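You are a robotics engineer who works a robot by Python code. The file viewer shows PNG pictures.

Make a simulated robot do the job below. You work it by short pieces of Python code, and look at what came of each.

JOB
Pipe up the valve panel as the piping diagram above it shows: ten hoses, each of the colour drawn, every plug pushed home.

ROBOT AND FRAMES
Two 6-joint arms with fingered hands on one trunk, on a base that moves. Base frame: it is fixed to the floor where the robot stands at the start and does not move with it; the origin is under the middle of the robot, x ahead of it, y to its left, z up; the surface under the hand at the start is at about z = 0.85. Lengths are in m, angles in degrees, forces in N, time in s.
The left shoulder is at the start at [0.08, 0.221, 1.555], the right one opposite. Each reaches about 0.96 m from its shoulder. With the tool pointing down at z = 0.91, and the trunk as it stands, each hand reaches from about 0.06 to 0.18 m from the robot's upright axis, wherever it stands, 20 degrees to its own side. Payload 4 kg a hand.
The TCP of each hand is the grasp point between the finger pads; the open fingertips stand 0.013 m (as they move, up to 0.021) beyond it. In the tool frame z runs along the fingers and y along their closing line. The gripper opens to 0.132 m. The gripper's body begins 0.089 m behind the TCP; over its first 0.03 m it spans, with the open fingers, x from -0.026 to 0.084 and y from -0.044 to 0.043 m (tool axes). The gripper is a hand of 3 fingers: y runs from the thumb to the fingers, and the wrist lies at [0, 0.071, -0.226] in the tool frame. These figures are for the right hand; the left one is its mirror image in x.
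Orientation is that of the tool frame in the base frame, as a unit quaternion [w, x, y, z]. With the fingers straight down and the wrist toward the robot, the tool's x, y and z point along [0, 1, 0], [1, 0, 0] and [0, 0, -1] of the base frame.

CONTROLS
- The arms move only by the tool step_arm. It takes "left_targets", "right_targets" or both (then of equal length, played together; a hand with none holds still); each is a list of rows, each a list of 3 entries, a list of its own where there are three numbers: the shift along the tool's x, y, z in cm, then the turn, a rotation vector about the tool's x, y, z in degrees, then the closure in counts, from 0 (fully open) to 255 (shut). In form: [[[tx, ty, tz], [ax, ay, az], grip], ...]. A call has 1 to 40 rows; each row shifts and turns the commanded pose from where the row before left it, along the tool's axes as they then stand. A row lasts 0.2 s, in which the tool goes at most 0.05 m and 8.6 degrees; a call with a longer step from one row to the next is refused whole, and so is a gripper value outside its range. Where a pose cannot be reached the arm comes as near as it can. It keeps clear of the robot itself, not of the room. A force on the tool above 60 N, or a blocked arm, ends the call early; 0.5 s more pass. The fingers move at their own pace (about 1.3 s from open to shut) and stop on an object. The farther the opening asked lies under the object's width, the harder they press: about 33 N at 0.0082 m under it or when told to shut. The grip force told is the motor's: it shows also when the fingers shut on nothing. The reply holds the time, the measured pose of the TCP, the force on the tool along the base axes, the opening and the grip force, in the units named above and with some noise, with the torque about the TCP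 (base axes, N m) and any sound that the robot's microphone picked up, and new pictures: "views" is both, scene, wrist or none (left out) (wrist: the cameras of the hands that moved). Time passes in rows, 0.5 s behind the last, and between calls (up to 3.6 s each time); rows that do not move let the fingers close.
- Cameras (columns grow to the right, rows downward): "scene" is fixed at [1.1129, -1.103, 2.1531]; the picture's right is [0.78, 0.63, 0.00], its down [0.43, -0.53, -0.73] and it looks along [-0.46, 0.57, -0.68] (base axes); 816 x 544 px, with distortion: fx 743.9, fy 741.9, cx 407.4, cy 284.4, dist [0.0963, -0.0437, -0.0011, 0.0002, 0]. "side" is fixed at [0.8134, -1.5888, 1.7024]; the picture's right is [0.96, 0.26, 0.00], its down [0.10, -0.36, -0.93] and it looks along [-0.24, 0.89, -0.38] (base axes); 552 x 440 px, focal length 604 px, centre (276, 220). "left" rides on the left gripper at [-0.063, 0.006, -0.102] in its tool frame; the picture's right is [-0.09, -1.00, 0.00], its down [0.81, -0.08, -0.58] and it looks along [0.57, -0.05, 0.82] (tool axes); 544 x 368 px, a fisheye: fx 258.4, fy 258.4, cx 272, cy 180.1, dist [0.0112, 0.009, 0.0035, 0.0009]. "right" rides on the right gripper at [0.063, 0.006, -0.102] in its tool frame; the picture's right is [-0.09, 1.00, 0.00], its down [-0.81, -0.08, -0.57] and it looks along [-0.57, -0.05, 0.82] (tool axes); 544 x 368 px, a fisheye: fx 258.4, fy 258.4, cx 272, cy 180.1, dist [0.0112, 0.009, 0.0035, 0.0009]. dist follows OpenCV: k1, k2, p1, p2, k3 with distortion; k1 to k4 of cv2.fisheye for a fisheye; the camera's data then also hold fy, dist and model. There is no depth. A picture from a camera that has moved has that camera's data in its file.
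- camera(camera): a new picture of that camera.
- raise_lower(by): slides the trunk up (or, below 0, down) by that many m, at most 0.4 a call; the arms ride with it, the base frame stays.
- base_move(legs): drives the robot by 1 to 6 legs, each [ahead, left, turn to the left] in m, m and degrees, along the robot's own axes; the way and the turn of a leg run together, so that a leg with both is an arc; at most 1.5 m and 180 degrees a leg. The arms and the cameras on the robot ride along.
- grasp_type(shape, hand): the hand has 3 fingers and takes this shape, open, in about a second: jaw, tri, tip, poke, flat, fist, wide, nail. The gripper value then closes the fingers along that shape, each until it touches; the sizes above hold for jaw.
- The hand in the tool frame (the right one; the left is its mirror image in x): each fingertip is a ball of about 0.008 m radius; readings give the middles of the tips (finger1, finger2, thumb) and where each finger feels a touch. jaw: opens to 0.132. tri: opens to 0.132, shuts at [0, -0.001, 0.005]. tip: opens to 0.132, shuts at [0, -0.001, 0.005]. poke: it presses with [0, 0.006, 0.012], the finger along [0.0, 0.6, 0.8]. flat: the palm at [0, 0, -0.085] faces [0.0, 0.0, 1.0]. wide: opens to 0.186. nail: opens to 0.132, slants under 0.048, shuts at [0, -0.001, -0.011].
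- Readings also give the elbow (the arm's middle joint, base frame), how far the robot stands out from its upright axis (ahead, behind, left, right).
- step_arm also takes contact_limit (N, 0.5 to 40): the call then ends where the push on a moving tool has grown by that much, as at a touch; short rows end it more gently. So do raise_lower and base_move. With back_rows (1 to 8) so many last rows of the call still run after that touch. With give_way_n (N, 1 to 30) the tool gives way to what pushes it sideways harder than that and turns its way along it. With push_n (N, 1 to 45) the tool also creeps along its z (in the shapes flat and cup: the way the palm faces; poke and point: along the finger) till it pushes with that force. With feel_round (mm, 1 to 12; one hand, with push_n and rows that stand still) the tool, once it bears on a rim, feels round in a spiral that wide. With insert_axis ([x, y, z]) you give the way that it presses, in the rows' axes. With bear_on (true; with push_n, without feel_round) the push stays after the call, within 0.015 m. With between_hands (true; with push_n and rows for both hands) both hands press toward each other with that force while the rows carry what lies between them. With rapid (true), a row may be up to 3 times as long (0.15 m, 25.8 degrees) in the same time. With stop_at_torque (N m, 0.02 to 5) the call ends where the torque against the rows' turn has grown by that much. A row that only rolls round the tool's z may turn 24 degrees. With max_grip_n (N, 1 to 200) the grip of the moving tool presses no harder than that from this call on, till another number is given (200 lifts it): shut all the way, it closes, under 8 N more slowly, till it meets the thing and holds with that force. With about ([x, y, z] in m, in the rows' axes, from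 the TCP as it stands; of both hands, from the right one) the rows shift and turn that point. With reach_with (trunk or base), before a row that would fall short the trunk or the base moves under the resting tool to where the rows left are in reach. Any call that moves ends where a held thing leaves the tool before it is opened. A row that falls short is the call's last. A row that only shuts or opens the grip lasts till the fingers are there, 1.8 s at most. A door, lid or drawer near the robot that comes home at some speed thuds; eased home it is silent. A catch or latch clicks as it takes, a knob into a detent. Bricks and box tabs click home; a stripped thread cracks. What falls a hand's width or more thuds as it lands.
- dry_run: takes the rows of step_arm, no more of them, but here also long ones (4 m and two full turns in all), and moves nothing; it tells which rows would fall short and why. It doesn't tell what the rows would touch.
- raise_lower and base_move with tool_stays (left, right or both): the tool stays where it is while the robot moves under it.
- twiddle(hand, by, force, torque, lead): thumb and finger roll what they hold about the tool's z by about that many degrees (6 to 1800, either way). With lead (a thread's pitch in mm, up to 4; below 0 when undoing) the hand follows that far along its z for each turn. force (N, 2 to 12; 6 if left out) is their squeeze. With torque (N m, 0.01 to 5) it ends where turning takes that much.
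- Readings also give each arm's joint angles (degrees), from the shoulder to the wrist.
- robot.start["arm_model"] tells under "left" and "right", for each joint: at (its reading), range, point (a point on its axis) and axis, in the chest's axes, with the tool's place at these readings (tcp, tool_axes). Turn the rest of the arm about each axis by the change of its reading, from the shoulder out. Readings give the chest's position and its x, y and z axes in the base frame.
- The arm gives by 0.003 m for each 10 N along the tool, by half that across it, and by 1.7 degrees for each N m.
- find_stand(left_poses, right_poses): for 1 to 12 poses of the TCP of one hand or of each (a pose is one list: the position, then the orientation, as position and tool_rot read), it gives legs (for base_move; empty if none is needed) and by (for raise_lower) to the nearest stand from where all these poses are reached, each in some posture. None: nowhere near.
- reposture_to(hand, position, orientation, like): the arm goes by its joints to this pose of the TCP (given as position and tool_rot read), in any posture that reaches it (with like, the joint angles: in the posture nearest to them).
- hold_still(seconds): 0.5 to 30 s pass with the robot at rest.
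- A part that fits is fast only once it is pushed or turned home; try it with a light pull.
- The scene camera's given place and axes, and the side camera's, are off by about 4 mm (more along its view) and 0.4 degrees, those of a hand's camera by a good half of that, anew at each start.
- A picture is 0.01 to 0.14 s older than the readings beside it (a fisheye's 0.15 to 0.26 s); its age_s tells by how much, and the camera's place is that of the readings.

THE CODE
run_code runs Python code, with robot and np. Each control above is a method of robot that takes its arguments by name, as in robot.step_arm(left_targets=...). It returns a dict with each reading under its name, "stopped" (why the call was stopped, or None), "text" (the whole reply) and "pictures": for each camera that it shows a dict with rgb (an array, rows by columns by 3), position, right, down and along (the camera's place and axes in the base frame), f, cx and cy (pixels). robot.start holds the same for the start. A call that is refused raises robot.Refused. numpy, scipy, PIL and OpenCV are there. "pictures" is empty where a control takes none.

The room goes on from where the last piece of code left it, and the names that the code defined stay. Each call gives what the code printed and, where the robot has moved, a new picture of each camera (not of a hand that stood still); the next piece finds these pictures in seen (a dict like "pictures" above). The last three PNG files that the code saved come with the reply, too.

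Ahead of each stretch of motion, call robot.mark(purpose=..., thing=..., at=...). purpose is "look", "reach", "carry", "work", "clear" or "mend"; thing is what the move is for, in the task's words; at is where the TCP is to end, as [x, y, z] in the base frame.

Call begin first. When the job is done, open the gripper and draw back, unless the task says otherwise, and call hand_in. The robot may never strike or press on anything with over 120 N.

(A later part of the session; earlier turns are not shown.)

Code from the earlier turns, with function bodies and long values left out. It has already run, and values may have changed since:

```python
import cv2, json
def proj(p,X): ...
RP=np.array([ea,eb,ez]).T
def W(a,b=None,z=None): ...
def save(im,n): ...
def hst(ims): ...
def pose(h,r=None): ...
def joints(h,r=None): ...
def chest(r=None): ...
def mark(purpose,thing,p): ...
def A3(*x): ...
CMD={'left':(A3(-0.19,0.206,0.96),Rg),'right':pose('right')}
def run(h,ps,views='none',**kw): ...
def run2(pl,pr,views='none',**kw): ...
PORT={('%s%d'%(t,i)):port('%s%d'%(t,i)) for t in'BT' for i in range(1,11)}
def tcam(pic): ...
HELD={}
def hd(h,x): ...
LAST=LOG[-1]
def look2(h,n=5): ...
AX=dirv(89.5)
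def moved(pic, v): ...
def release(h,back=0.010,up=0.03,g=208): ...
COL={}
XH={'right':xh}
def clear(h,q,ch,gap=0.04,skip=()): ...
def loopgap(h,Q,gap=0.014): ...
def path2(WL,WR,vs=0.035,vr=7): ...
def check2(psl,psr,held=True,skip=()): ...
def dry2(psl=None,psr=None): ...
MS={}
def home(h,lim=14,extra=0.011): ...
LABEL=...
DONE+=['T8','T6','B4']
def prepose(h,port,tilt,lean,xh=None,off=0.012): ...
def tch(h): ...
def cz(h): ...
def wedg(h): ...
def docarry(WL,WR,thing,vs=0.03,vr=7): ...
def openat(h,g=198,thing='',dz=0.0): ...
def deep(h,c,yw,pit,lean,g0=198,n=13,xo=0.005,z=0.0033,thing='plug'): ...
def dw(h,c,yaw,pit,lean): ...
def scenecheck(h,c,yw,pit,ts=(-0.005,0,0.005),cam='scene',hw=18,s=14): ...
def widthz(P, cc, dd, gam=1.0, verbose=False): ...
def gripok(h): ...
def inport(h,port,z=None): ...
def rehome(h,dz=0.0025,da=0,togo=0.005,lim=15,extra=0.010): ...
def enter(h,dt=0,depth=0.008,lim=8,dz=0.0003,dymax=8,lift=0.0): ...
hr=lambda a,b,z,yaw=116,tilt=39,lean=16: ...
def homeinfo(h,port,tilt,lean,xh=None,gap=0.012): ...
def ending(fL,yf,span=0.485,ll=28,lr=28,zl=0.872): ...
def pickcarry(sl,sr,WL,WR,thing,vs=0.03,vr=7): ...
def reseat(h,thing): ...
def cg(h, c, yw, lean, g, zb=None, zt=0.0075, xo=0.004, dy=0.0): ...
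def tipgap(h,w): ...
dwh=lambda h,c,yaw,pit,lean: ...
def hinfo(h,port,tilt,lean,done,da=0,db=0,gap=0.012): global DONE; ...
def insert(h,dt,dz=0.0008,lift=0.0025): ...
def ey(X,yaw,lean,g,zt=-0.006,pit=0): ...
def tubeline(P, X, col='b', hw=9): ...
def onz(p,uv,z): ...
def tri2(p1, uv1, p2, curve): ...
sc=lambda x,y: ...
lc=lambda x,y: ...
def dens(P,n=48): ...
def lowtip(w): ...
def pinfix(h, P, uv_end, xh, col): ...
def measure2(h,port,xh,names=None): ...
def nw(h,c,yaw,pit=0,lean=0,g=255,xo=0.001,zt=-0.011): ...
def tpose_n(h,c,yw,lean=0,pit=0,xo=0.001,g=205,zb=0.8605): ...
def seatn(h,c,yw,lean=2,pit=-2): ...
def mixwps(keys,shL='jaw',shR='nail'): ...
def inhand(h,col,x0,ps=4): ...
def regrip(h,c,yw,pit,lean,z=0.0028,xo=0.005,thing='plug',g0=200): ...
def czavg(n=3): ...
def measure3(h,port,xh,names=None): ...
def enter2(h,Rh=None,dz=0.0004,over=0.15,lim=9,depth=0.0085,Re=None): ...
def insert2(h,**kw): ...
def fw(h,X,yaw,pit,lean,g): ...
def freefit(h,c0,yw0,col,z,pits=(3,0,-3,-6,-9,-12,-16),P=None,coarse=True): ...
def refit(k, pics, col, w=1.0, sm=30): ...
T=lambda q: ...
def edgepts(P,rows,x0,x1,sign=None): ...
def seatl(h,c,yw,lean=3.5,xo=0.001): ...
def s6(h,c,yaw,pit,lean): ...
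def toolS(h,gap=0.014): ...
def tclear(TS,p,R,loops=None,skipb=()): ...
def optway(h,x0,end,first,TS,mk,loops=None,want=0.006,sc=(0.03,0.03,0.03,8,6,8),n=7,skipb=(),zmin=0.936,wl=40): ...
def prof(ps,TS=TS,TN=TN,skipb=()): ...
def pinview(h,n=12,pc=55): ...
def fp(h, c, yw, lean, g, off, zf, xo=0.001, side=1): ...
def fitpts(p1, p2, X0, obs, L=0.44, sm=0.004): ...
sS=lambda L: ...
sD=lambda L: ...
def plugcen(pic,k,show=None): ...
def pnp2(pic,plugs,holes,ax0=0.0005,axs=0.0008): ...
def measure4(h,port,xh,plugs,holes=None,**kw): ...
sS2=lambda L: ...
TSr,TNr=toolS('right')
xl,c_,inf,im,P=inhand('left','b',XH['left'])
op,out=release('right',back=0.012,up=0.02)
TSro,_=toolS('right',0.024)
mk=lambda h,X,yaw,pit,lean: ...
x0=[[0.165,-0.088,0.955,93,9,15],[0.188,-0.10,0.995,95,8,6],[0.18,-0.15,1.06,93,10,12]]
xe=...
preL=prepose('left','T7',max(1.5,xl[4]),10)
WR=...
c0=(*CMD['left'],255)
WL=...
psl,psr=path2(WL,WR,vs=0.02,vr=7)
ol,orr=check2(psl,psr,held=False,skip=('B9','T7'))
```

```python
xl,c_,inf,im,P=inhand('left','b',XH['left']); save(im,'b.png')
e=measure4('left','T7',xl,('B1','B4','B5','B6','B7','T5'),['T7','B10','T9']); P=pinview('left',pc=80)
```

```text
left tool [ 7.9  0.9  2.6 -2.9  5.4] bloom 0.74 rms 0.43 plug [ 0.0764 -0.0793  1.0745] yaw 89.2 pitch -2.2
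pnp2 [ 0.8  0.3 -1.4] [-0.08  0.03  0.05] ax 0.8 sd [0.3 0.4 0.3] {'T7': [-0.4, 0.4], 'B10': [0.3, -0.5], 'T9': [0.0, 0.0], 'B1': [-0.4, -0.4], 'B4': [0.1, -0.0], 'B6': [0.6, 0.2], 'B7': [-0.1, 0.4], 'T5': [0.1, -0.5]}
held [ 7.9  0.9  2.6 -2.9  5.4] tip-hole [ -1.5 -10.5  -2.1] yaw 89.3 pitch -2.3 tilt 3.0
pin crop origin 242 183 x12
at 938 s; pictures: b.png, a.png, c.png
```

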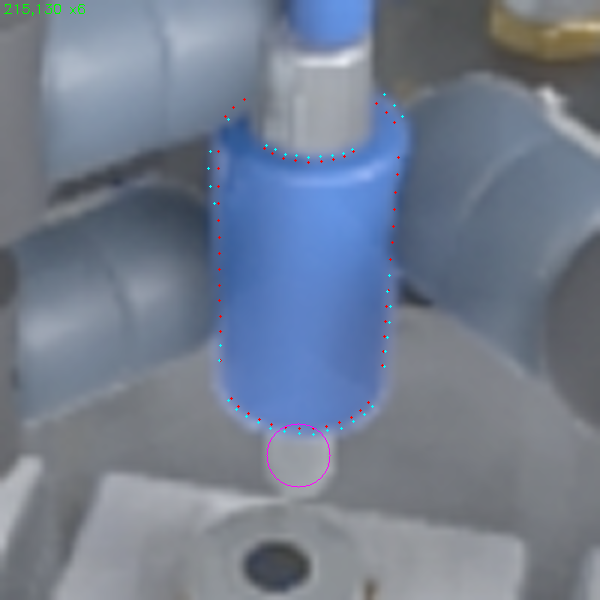

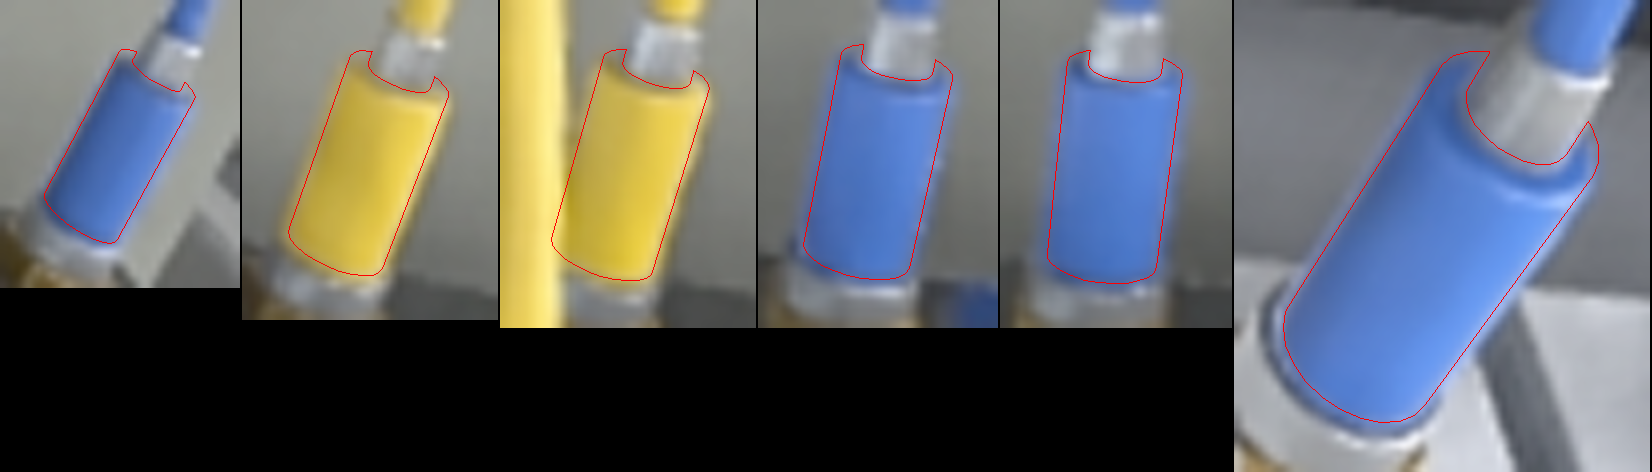

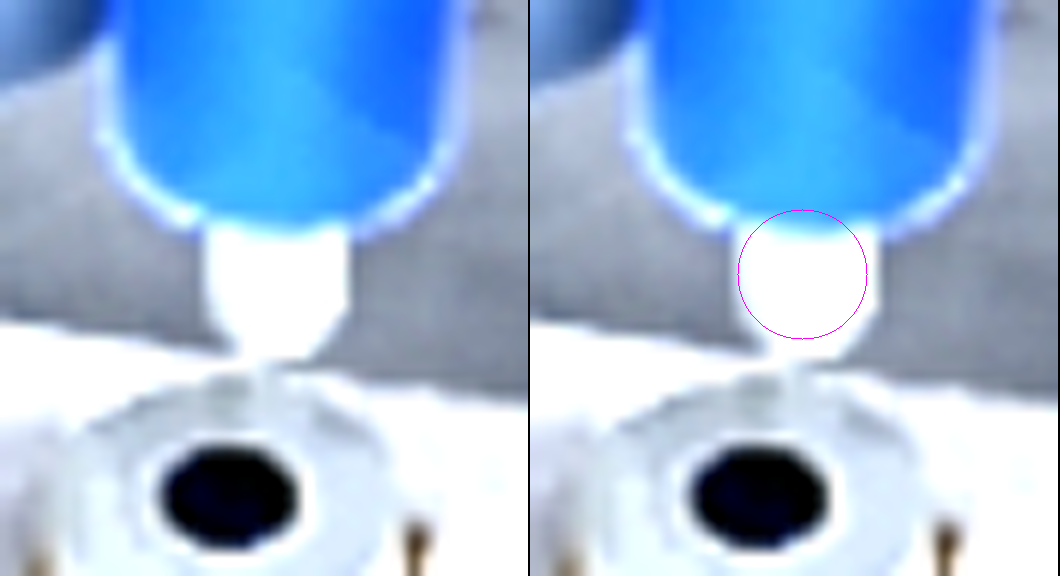

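```python
b_=pinfix('left',P,(264.6,211.8),xl,'b'); print(np.round(b_[1],1),b_[0],b_[3],b_[2]['rms']); xl=b_[1].copy(); xl[3]-=0.4
e=measure4('left','T7',xl,('B1','B4','B6','B7','T5'),['T7','B10','T9'])
if abs(xl[4]-3)<2.1: r=insert2('left',up=0.0006,dz=0.0004)
```

```text
[ 8.   0.8  2.6 -2.6  4.5] 0.414020605566094 -0.3983788447227994 0.43
pnp2 [ 0.8  0.3 -1.4] [-0.08  0.03  0.05] ax 0.8 sd [0.3 0.4 0.3] {'T7': [-0.4, 0.4], 'B10': [0.3, -0.4], 'T9': [0.0, 0.0], 'B1': [-0.4, -0.4], 'B4': [0.0, -0.1], 'B6': [0.6, 0.2], 'B7': [0.1, 0.5], 'T5': [0.0, -0.5]}
held [ 8.   0.8  2.6 -3.   4.5] tip-hole [ -1.7 -10.4  -1.7] yaw 89.5 pitch -1.4 tilt 3.0
grip shift [ 0.  -0.  -0.8]
enter: depth 1.9 F [ 0.5 -7.3  0. ] M [ 0.04 -0.02 -0.05] stopped None
left gap 11.0 gf 15.8 tips [[11.5, 3.9], [13.1, 4.8], [-11.8, 2.6]] d [[3.4, -4.8, -1.6], [-1.1, -5.5, -1.3], [-0.8, 5.2, -1.1]]  stopped in row 11 (left hand): the force on the tool changed by as much as was asked; the commanded pose now lies on the row's line, as far along as the tool got
cz 2.2 wedge -14
['T3', 'B5', 'B6', 'T8', 'B4', 'T6', 'B7', 'T5', 'B8', 'T10', 'B3', 'T1', 'B2', 'T4', 'B1', 'T2', 'B9']
at 941 s; pictures: scene, left, side, a.png
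```

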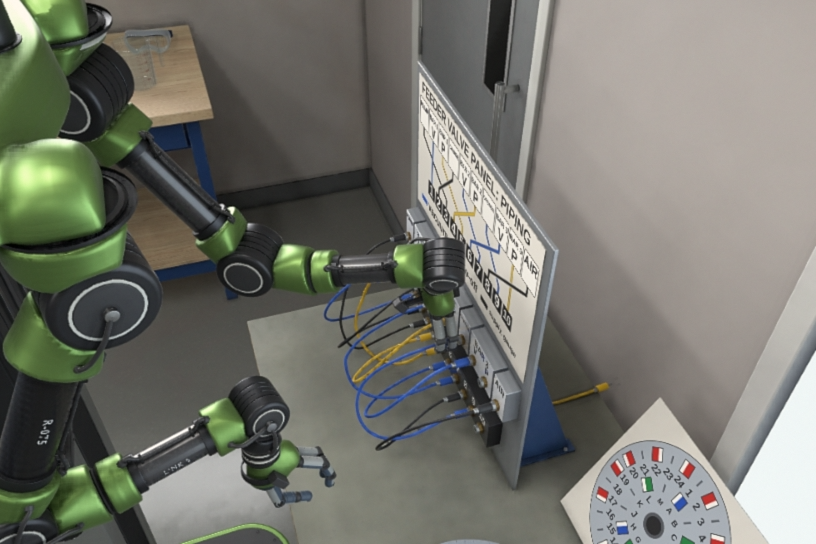

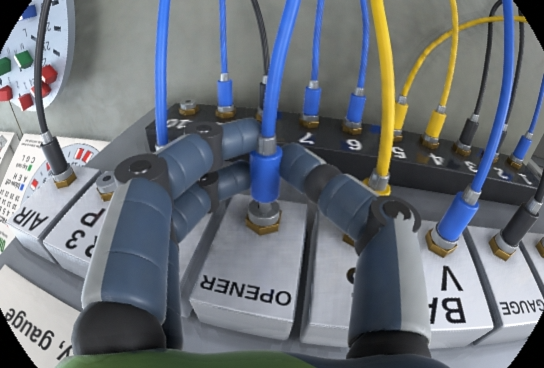

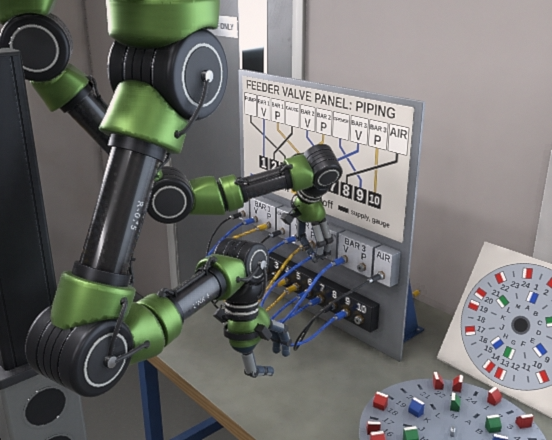

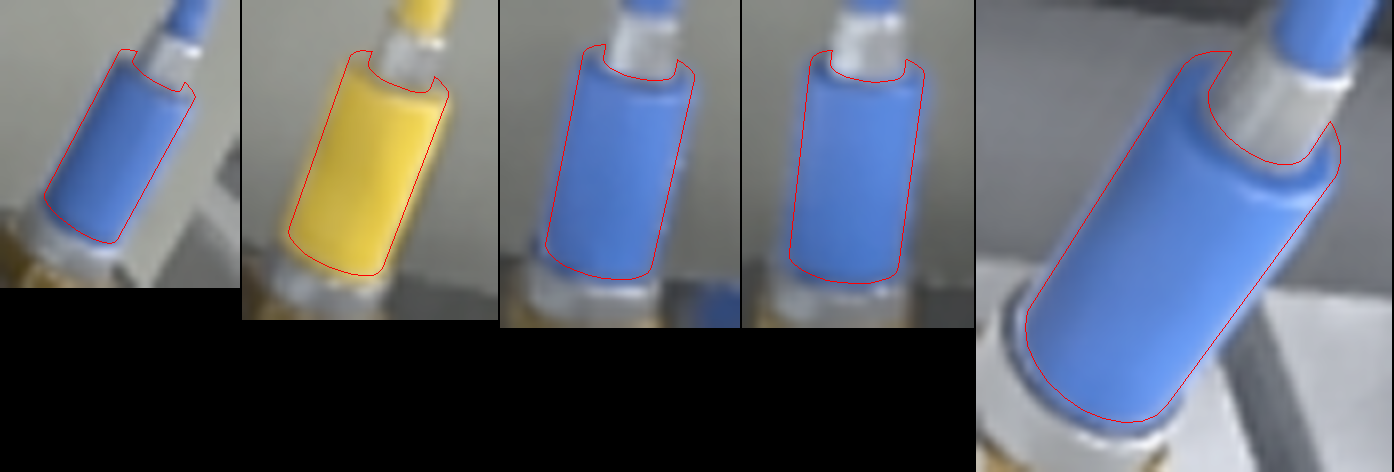

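```python
P=look2('left',12); x0,y0=244,188
im=P['rgb'][y0:y0+42,x0:x0+40].astype(float); g=im.mean(2); lo,hi=np.percentile(g,1),np.percentile(g,99)
im=cv2.resize(np.clip((im-lo)/(hi-lo)*255,0,255).astype(np.uint8),None,fx=18,fy=18,interpolation=cv2.INTER_CUBIC); im2=im.copy()
xl2,c_,inf,imh,_=inhand('left','b',XH['left'])
Pp=moved(P,np.r_[0.0008,0.0003,-0.0014,np.radians([-0.08,0.03,0.05])]); th=np.linspace(0,6.28,40)
for rr,col in((0.003,(255,0,0)),(0.0075,(0,255,0))):
    for q in proj(Pp,W(PORT['T7']+rr*np.c_[np.cos(th),0*th,np.sin(th)])): cv2.circle(im2,(int((q[0]-x0+.5)*18),int((q[1]-y0+.5)*18)),1,col,-1)
cc,dd=hd('left',xl2); cam=tcam(P); q=proj(cam,cc+0.023*dd); rr=cam['f']*0.003/np.linalg.norm(cc+0.023*dd-cam['position']); cv2.circle(im2,(int((q[0]-x0+.5)*18),int((q[1]-y0+.5)*18)),int(rr*18),(255,0,255),1)
pp_,Rp_=Pp['tcp']; print(np.round((pp_+Rp_@(cc+0.026*dd)-PORT['T7'])*1000,1)); save(hst([im,im2]),'a.png'); save(imh,'b.png')
```

```text
left tool [ 7.9  1.1  2.5 -3.1  4.3] bloom 0.79 rms 0.44 plug [ 0.0792 -0.0669  1.0764] yaw 89.6 pitch -1.4
[1.1 2.  0.1]
at 941 s; pictures: a.png, b.png
```

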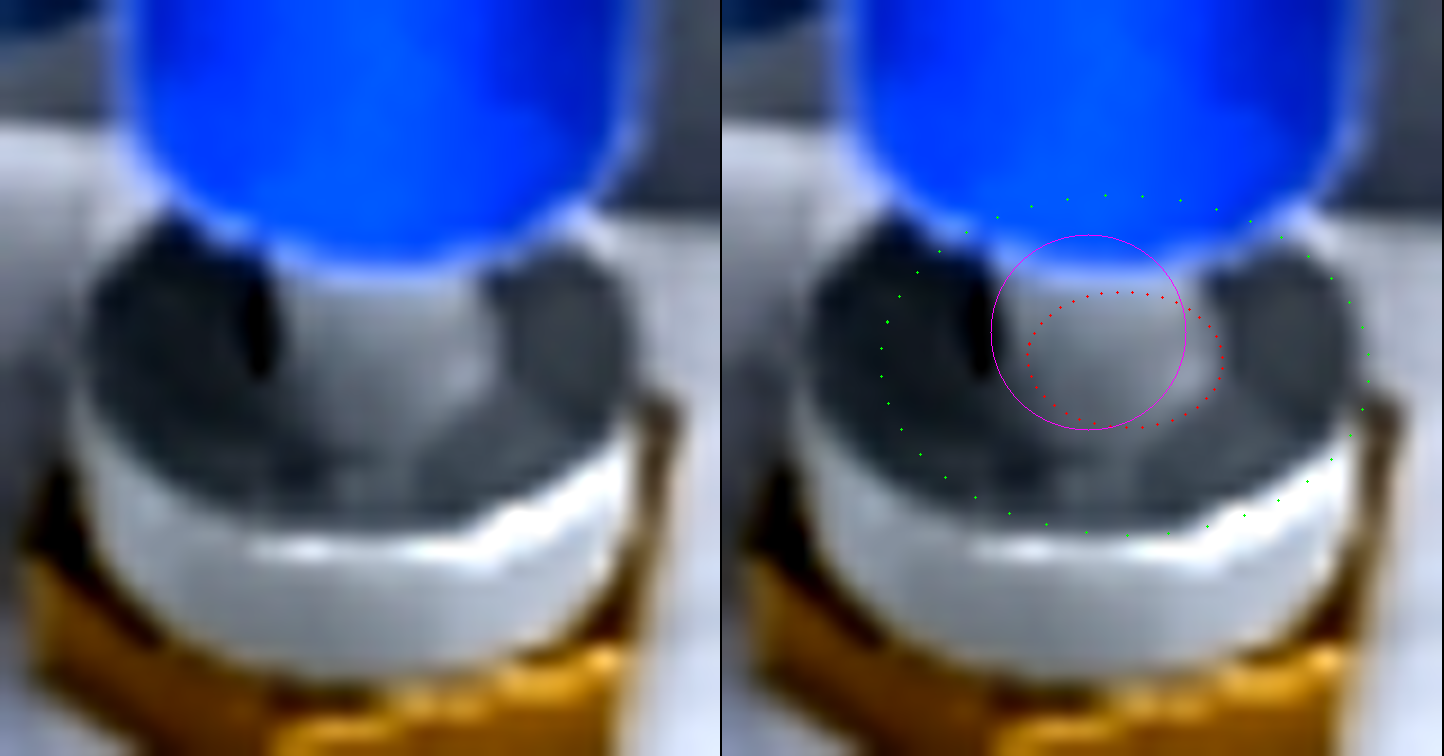

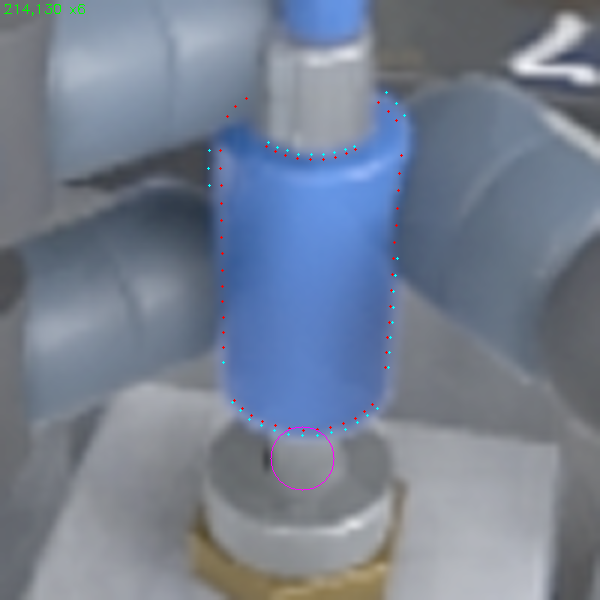

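```python
def reenter(h,da,dz,lim=10,depth=0.0098):
    m=MS[h]; P=look2(h,6); p0,R0=P['tcp'][0],CMD[h][1]; F=np.array(LAST[h+'_contact_force'])@RP; got=m['got']; off=A3(da,0,dz)
    CMD[h]=(p0-F*0.0002,R0); m['X0']=m['X0']+off
    ps=[(p0+off*0.5-AX*0.0008,R0,255),(p0+off-AX*0.0012,R0,255)]+[(p0+off+AX*(s-got),R0,255) for s in np.arange(got,depth+0.0001,0.0012)]
    mark('mend','%s hose, centre the pin and push it into %s'%(dict(b='blue',y='yellow',k='black')[COL[h]],LABEL[m['port']]),p0+off+AX*(0.013-got))
    r=run(h,ps[:2],max_grip_n=16); r=run(h,ps[2:],contact_limit=lim,max_grip_n=16); p,R=pose(h); m['got']=(p+R@m['tipt']-m['X0'])@AX
    print('reenter: depth %.1f'%(m['got']*1000),'F',np.round(np.array(r[h+'_contact_force'])@RP,1),'M',np.round(np.array(r[h+'_moment'])@RP,2),'stopped' if r['stopped'] else '',r.get('heard')); tch(h)
    if m['got']>0.0042 and gripok(h):
        mark('work','%s hose, push plug home in %s'%(dict(b='blue',y='yellow',k='black')[COL[h]],LABEL[m['port']]),p+AX*(0.013-m['got'])); r=home(h)
        if m['port'] not in DONE and gripok(h):
            F=np.array(r[h+'_contact_force'])@RP
            if np.hypot(F[0],F[2])>1.2 and m['got']>0.006:
                u=np.array([F[0],F[2]])/np.hypot(F[0],F[2]); r=rehome(h,0.002*u[1],0.002*u[0],lim=14)
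    print(DONE); return r
r=reenter('left',0.0008,-0.0004)
```

```text
reenter: depth 1.9 F [ 0.2 -7.  -1.4] M [-0.02  0.03 -0.02] stopped None
left gap 10.5 gf 16.2 tips [[11.5, 3.9], [13.1, 4.8], [-11.4, 3.4]] d [[3.1, -4.7, -2.7], [-1.7, -4.7, -2.5], [-1.0, 6.2, -1.8]]  stopped in row 7 (left hand): the force on the tool changed by as much as was asked; the commanded pose now lies on the row's line, as far along as the tool got
['T3', 'B5', 'B6', 'T8', 'B4', 'T6', 'B7', 'T5', 'B8', 'T10', 'B3', 'T1', 'B2', 'T4', 'B1', 'T2', 'B9']
at 944 s; pictures: scene, side
```

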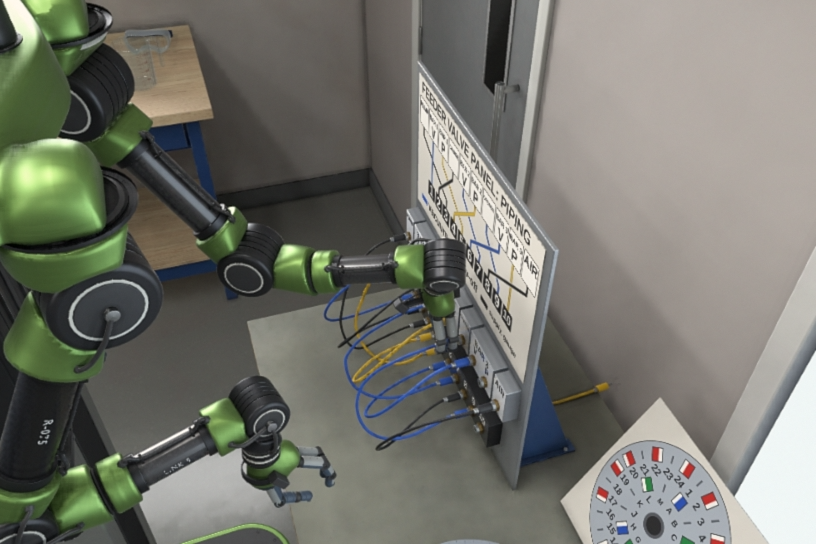

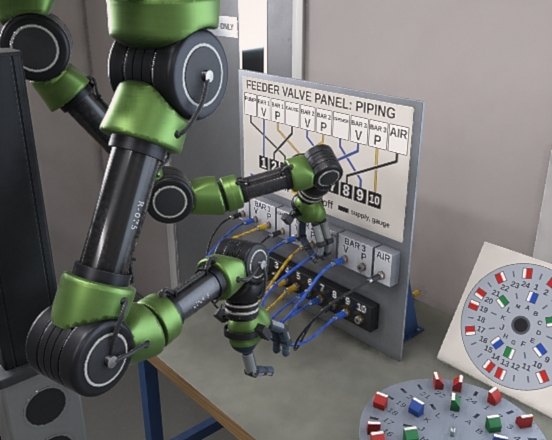

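```python
def rimview(h,port,x0=244,y0=188,plugs=(),holes=None):
    P=look2(h,12); im=P['rgb'][y0:y0+42,x0:x0+40].astype(float); g=im.mean(2); lo,hi=np.percentile(g,1),np.percentile(g,97)
    im=cv2.resize(np.clip((im-lo)/(hi-lo)*255,0,255).astype(np.uint8),None,fx=18,fy=18,interpolation=cv2.INTER_CUBIC)
    return P,im
P,im=rimview('left','T7'); xl2,c_,inf,imh,_=inhand('left','b',XH['left']); print(cz('left'),wedg('left'))
Pp=pnp2(P,('B1','B4','B6','B7','T5','B9'),['B10','T9'],ax0=0.0008,axs=0.0002); im2=im.copy()
for rr,col in((0.003,(255,0,0)),(0.0085,(0,255,0))):
    for q in proj(Pp,W(PORT['T7']+rr*np.c_[np.cos(th),0*th,np.sin(th)])): cv2.circle(im2,(int((q[0]-x0+.5)*18),int((q[1]-y0+.5)*18)),1,col,-1)
cc,dd=hd('left',xl2); cam=tcam(P); q=proj(cam,cc+0.023*dd); rr=cam['f']*0.003/np.linalg.norm(cc+0.023*dd-cam['position']); cv2.circle(im2,(int((q[0]-x0+.5)*18),int((q[1]-y0+.5)*18)),int(rr*18),(255,0,255),1)
pp_,Rp_=Pp['tcp']; print(np.round((pp_+Rp_@(cc+0.026*dd)-PORT['T7'])*1000,1)); save(hst([im,im2]),'a.png'); save(imh,'b.png')
```

```text
left tool [ 8.1  1.6  2.5 -3.   3. ] bloom 1.11 rms 0.43 plug [ 0.079  -0.0663  1.0757] yaw 89.5 pitch -0.2
1.6749999999999998 -22.56589547843928
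pnp2 [ 0.9  0.6 -2.4] [-0.07  0.02  0.07] ax 0.8 sd [0.6 0.4 0.3] {'B10': [1.4, -0.4], 'T9': [-0.9, 0.4], 'B1': [-0.4, -0.4], 'B4': [0.2, -0.2], 'B6': [0.5, 0.0], 'B7': [-0.2, 0.4], 'T5': [-0.6, -0.2], 'B9': [0.5, 0.2]}
[ 1.1  2.9 -1. ]
at 944 s; pictures: a.png, b.png
```

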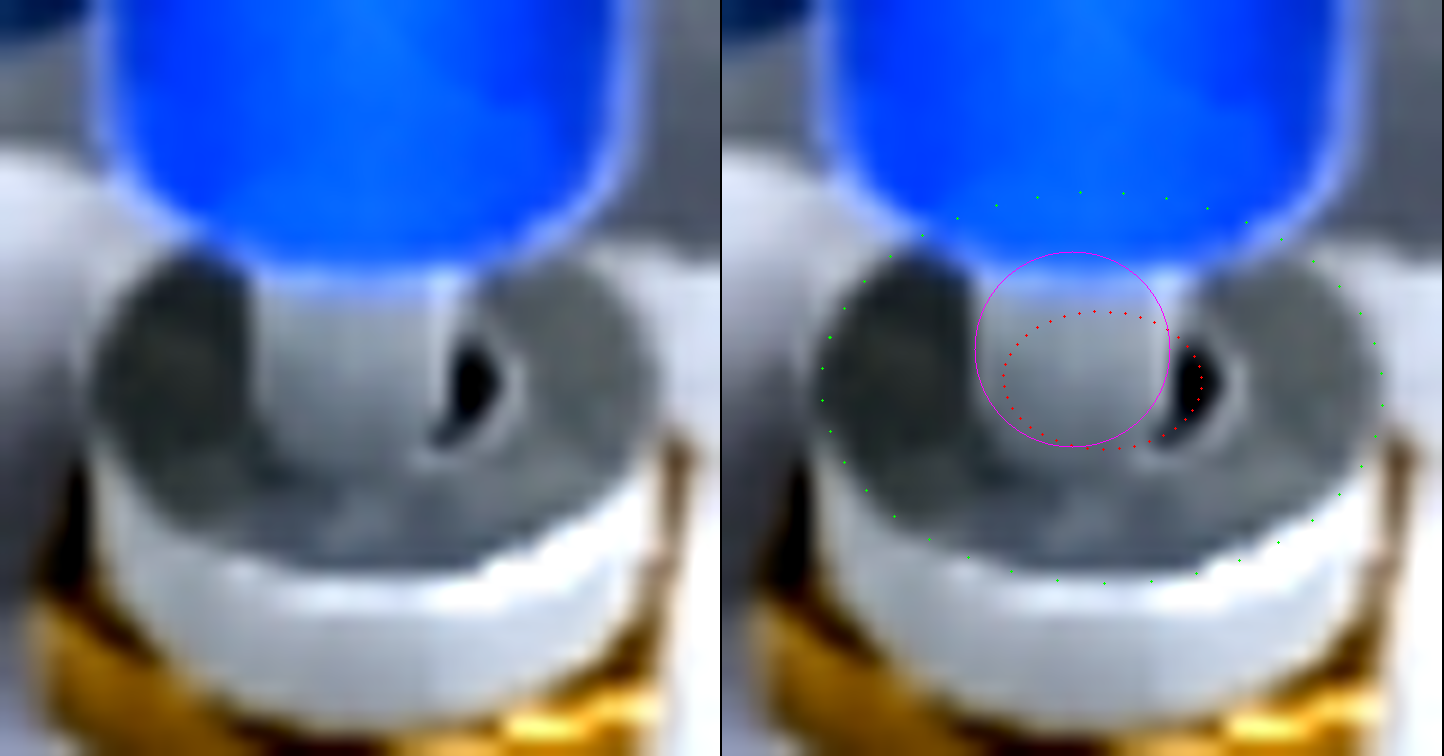

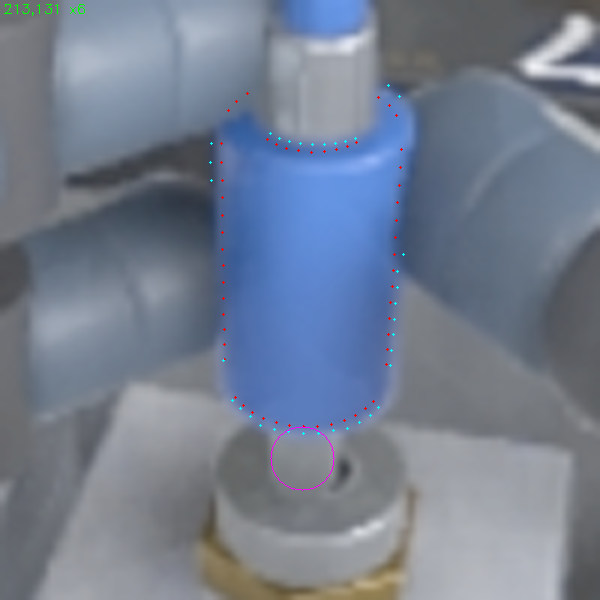

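```python
def slidein(h,da,dz,lim=10,depth=0.0098):
    m=MS[h]; P=look2(h,10); p0,R0=P['tcp'][0],CMD[h][1]; got=m['got']; off=A3(da,0,dz); F=np.array(LAST[h+'_contact_force'])@RP
    c0=CMD[h][0]; base=c0+AX*((p0-c0)@AX); print('cmd-meas',np.round((c0-p0)*1000,1)); m['X0']=m['X0']+off
    ps=[(base+off*0.2,R0,255),(base+off*0.7,R0,255),(base+off*1.2+AX*0.0003,R0,255),(base+off*1.3+AX*0.001,R0,255)]+[(base+off*1.1+AX*(s-got),R0,255) for s in np.arange(got+0.002,depth+0.0001,0.0012)]
    mark('mend','%s hose, centre the pin and push it into %s'%(dict(b='blue',y='yellow',k='black')[COL[h]],LABEL[m['port']]),p0+off+AX*(0.013-got))
    r=run(h,ps[:3],max_grip_n=16); print('eased F',np.round(np.array(r[h+'_contact_force'])@RP,1)); r=run(h,ps[3:],contact_limit=lim,max_grip_n=16); p,R=pose(h); m['got']=(p+R@m['tipt']-m['X0'])@AX
    print('slidein: depth %.1f'%(m['got']*1000),'F',np.round(np.array(r[h+'_contact_force'])@RP,1),'M',np.round(np.array(r[h+'_moment'])@RP,2),'stopped' if r['stopped'] else '',r.get('heard')); tch(h); print(cz(h))
    if m['got']>0.0045 and gripok(h):
        mark('work','%s hose, push plug home in %s'%(dict(b='blue',y='yellow',k='black')[COL[h]],LABEL[m['port']]),p+AX*(0.013-m['got'])); r=home(h)
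        if m['port'] not in DONE and gripok(h):
            F=np.array(r[h+'_contact_force'])@RP
            if np.hypot(F[0],F[2])>1.2 and m['got']>0.006:
                u=np.array([F[0],F[2]])/np.hypot(F[0],F[2]); r=rehome(h,0.002*u[1],0.002*u[0],lim=14)
    print(DONE); return r
r=slidein('left',-0.0008,0.0002)
```

```text
cmd-meas [-0.  -0.6 -1.8]
eased F [-0.2 -5.4 -2.4]
slidein: depth 1.8 F [  0.9 -14.9  -1.4] M [ 0.    0.01 -0.06]  None
left gap 10.5 gf 15.7 tips [[11.5, 3.9], [13.1, 4.8], [-11.4, 3.4]] d [[4.1, -3.8, -0.8], [-2.3, -4.0, -2.4], [-0.1, 6.1, -2.9]]  
1.625
['T3', 'B5', 'B6', 'T8', 'B4', 'T6', 'B7', 'T5', 'B8', 'T10', 'B3', 'T1', 'B2', 'T4', 'B1', 'T2', 'B9']
at 947 s; pictures: scene, side
```

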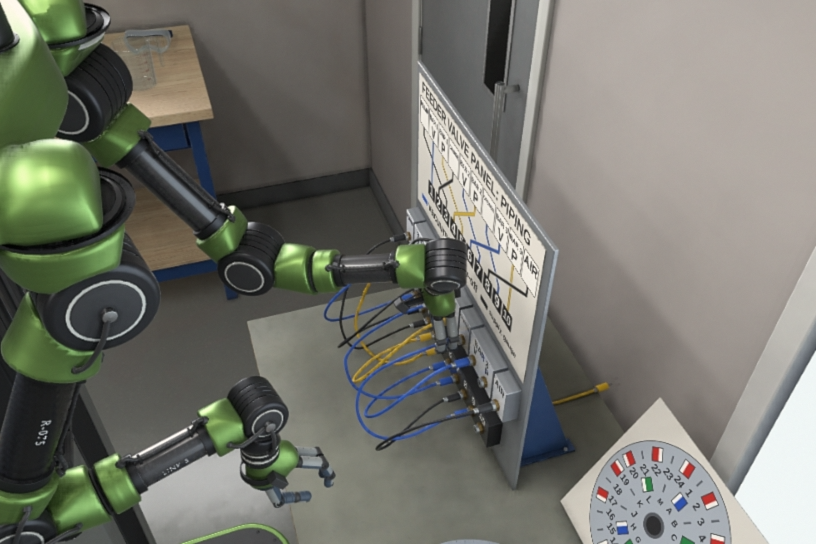

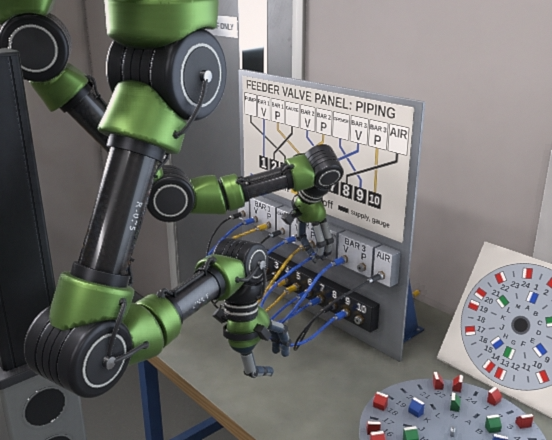

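```python
P,im=rimview('left','T7'); xl2,c_,inf,imh,_=inhand('left','b',XH['left']); print(cz('left'),wedg('left'),LAST['left_touch'])
Pp=pnp2(P,('B1','B4','B6','B7','T5','B9'),['B10','T9'],ax0=0.0008,axs=0.0002); im2=im.copy()
for rr,col in((0.003,(255,0,0)),(0.0085,(0,255,0))):
    for q in proj(Pp,W(PORT['T7']+rr*np.c_[np.cos(th),0*th,np.sin(th)])): cv2.circle(im2,(int((q[0]-x0+.5)*18),int((q[1]-y0+.5)*18)),1,col,-1)
cc,dd=hd('left',xl2); cam=tcam(P); q=proj(cam,cc+0.023*dd); rr=cam['f']*0.003/np.linalg.norm(cc+0.023*dd-cam['position']); cv2.circle(im2,(int((q[0]-x0+.5)*18),int((q[1]-y0+.5)*18)),int(rr*18),(255,0,255),1)
pp_,Rp_=Pp['tcp']; print(np.round((pp_+Rp_@(cc+0.026*dd)-PORT['T7'])*1000,1)); save(hst([im,im2]),'a.png'); save(imh,'b.png'); save(cv2.resize(P['rgb'],None,fx=2.5,fy=2.5,interpolation=cv2.INTER_CUBIC),'c.png')
print(clear('left',joints('left'),chest(),0.012,skip=('T7','dial')),loopgap('left',[joints('left')]))
```

```text
left tool [ 7.7  1.8  2.5 -2.2  4.1] bloom 1.27 rms 0.47 plug [ 0.0793 -0.0663  1.0761] yaw 88.4 pitch -1.6
1.625 -23.426540727720276 [[-0.008, 0.0077, 0.0031], [0.0102, 0.0091, 0.0024], [-0.0002, -0.0053, 0.0005]]
pnp2 [ 0.2  0.3 -2.4] [ 0.07 -0.    0.02] ax 0.8 sd [0.6 0.4 0.3] {'T9': [-0.4, 0.1], 'B1': [-0.2, -0.4], 'B4': [0.2, 0.0], 'B6': [0.6, 0.3], 'B7': [0.1, 0.4], 'T5': [-0.5, -0.3], 'B9': [0.9, -0.2]}
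[ 1.3  2.8 -1. ]
(0.0096, 'finger', 'T6') (0.013, 'finger', 'h6', 0, array([ 0.023, -0.078,  1.074]))
at 947 s; pictures: a.png, b.png, c.png
```

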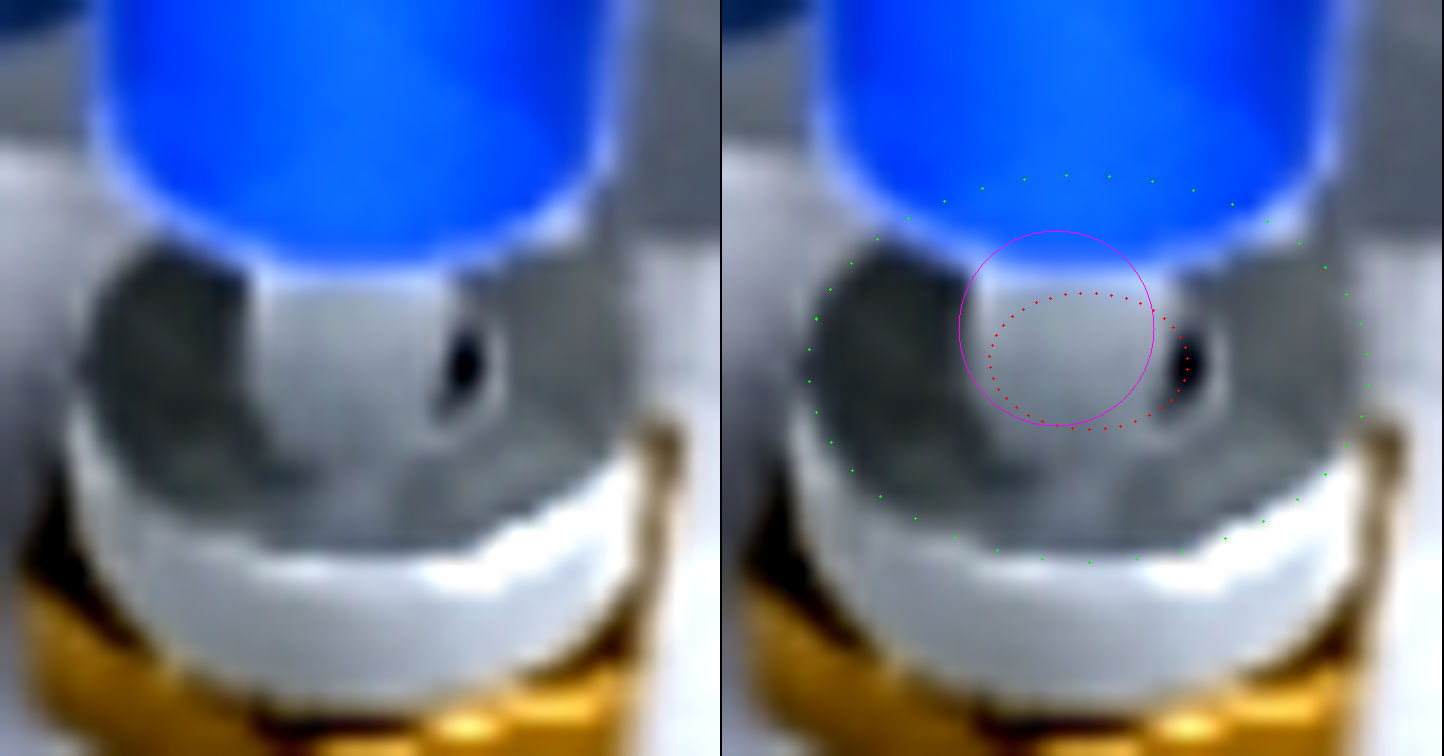

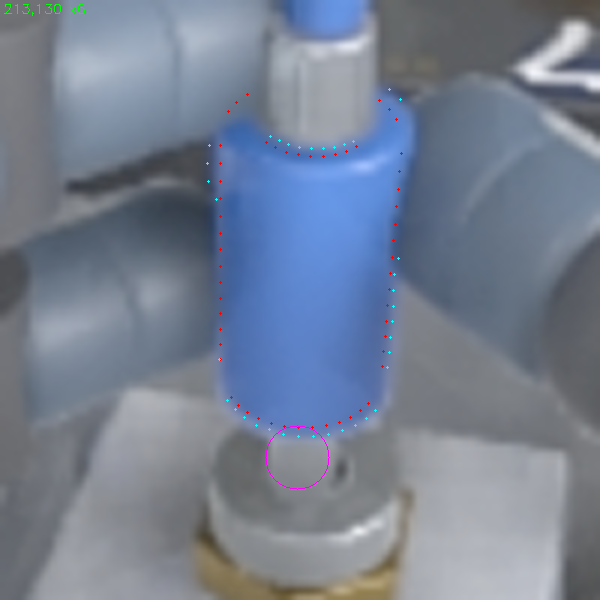

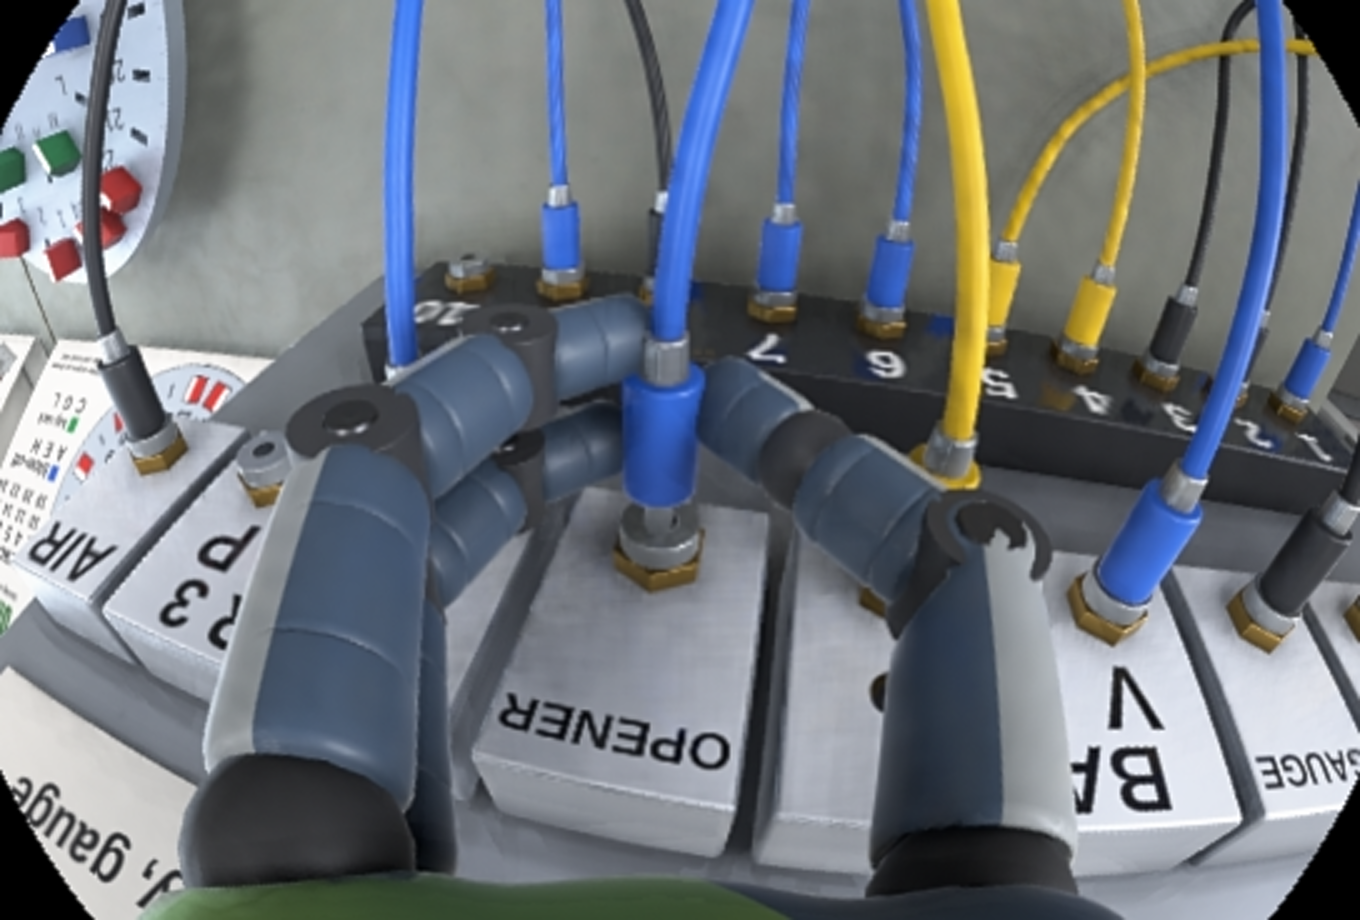

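```python
p0,R0=CMD['left']; off=A3(-0.0004,0,-0.0014)
ps=[(p0-AX*0.004,R0,255),(p0-AX*0.009,R0,255),(p0-AX*0.0125+off*0.6,R0,255),(p0-AX*0.014+off,R0,255)]
mark('mend','blue hose, back the pin off the rim of OPENER',ps[-1][0]); r=run('left',ps,max_grip_n=13); print(np.round(np.array(r['left_contact_force'])@RP,1)); tch('left'); print(cz('left'),wedg('left'))
xl,c_,inf,im,P=inhand('left','b',[8,1.3,1.8,-3,3.5]); save(im,'b.png')
e=measure4('left','T7',xl,('B1','B4','B6','B7','T5','B9'),['T7','B10','T9']); P=pinview('left',pc=97)
```

```text
[ 0.6  0.4 -0.5]
left gap 11.6 gf 8.8 tips [[11.5, 3.9], [14.2, 5.7], [-11.9, 3.1]] d [[3.0, -5.3, -2.3], [-0.1, -5.3, -3.3], [0.2, 6.7, -2.3]]  
1.4 -23.315035099033203
left tool [ 8.1  1.5  1.7 -2.9  1.6] bloom 0.62 rms 0.45 plug [ 0.0786 -0.0723  1.0773] yaw 89.9 pitch 1.4
pnp2 [-0.2  2.2 -2.6] [-0.01  0.06 -0.06] ax 0.5 sd [0.6 0.4 0.3] {'B10': [0.6, -0.1], 'T9': [-0.6, 0.3], 'B1': [-0.2, -0.1], 'B4': [-0.1, -0.1], 'B6': [0.5, 0.4], 'B7': [0.1, 0.2], 'T5': [-0.5, -0.4], 'B9': [0.6, -0.5]}
held [ 8.1  1.5  1.7 -2.9  1.6] tip-hole [-2.9 -1.4 -0.1] yaw 89.9 pitch 1.4 tilt 2.9
pin crop origin 240 186 x12
at 948 s; pictures: scene, left, side, b.png, a.png, c.png
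```

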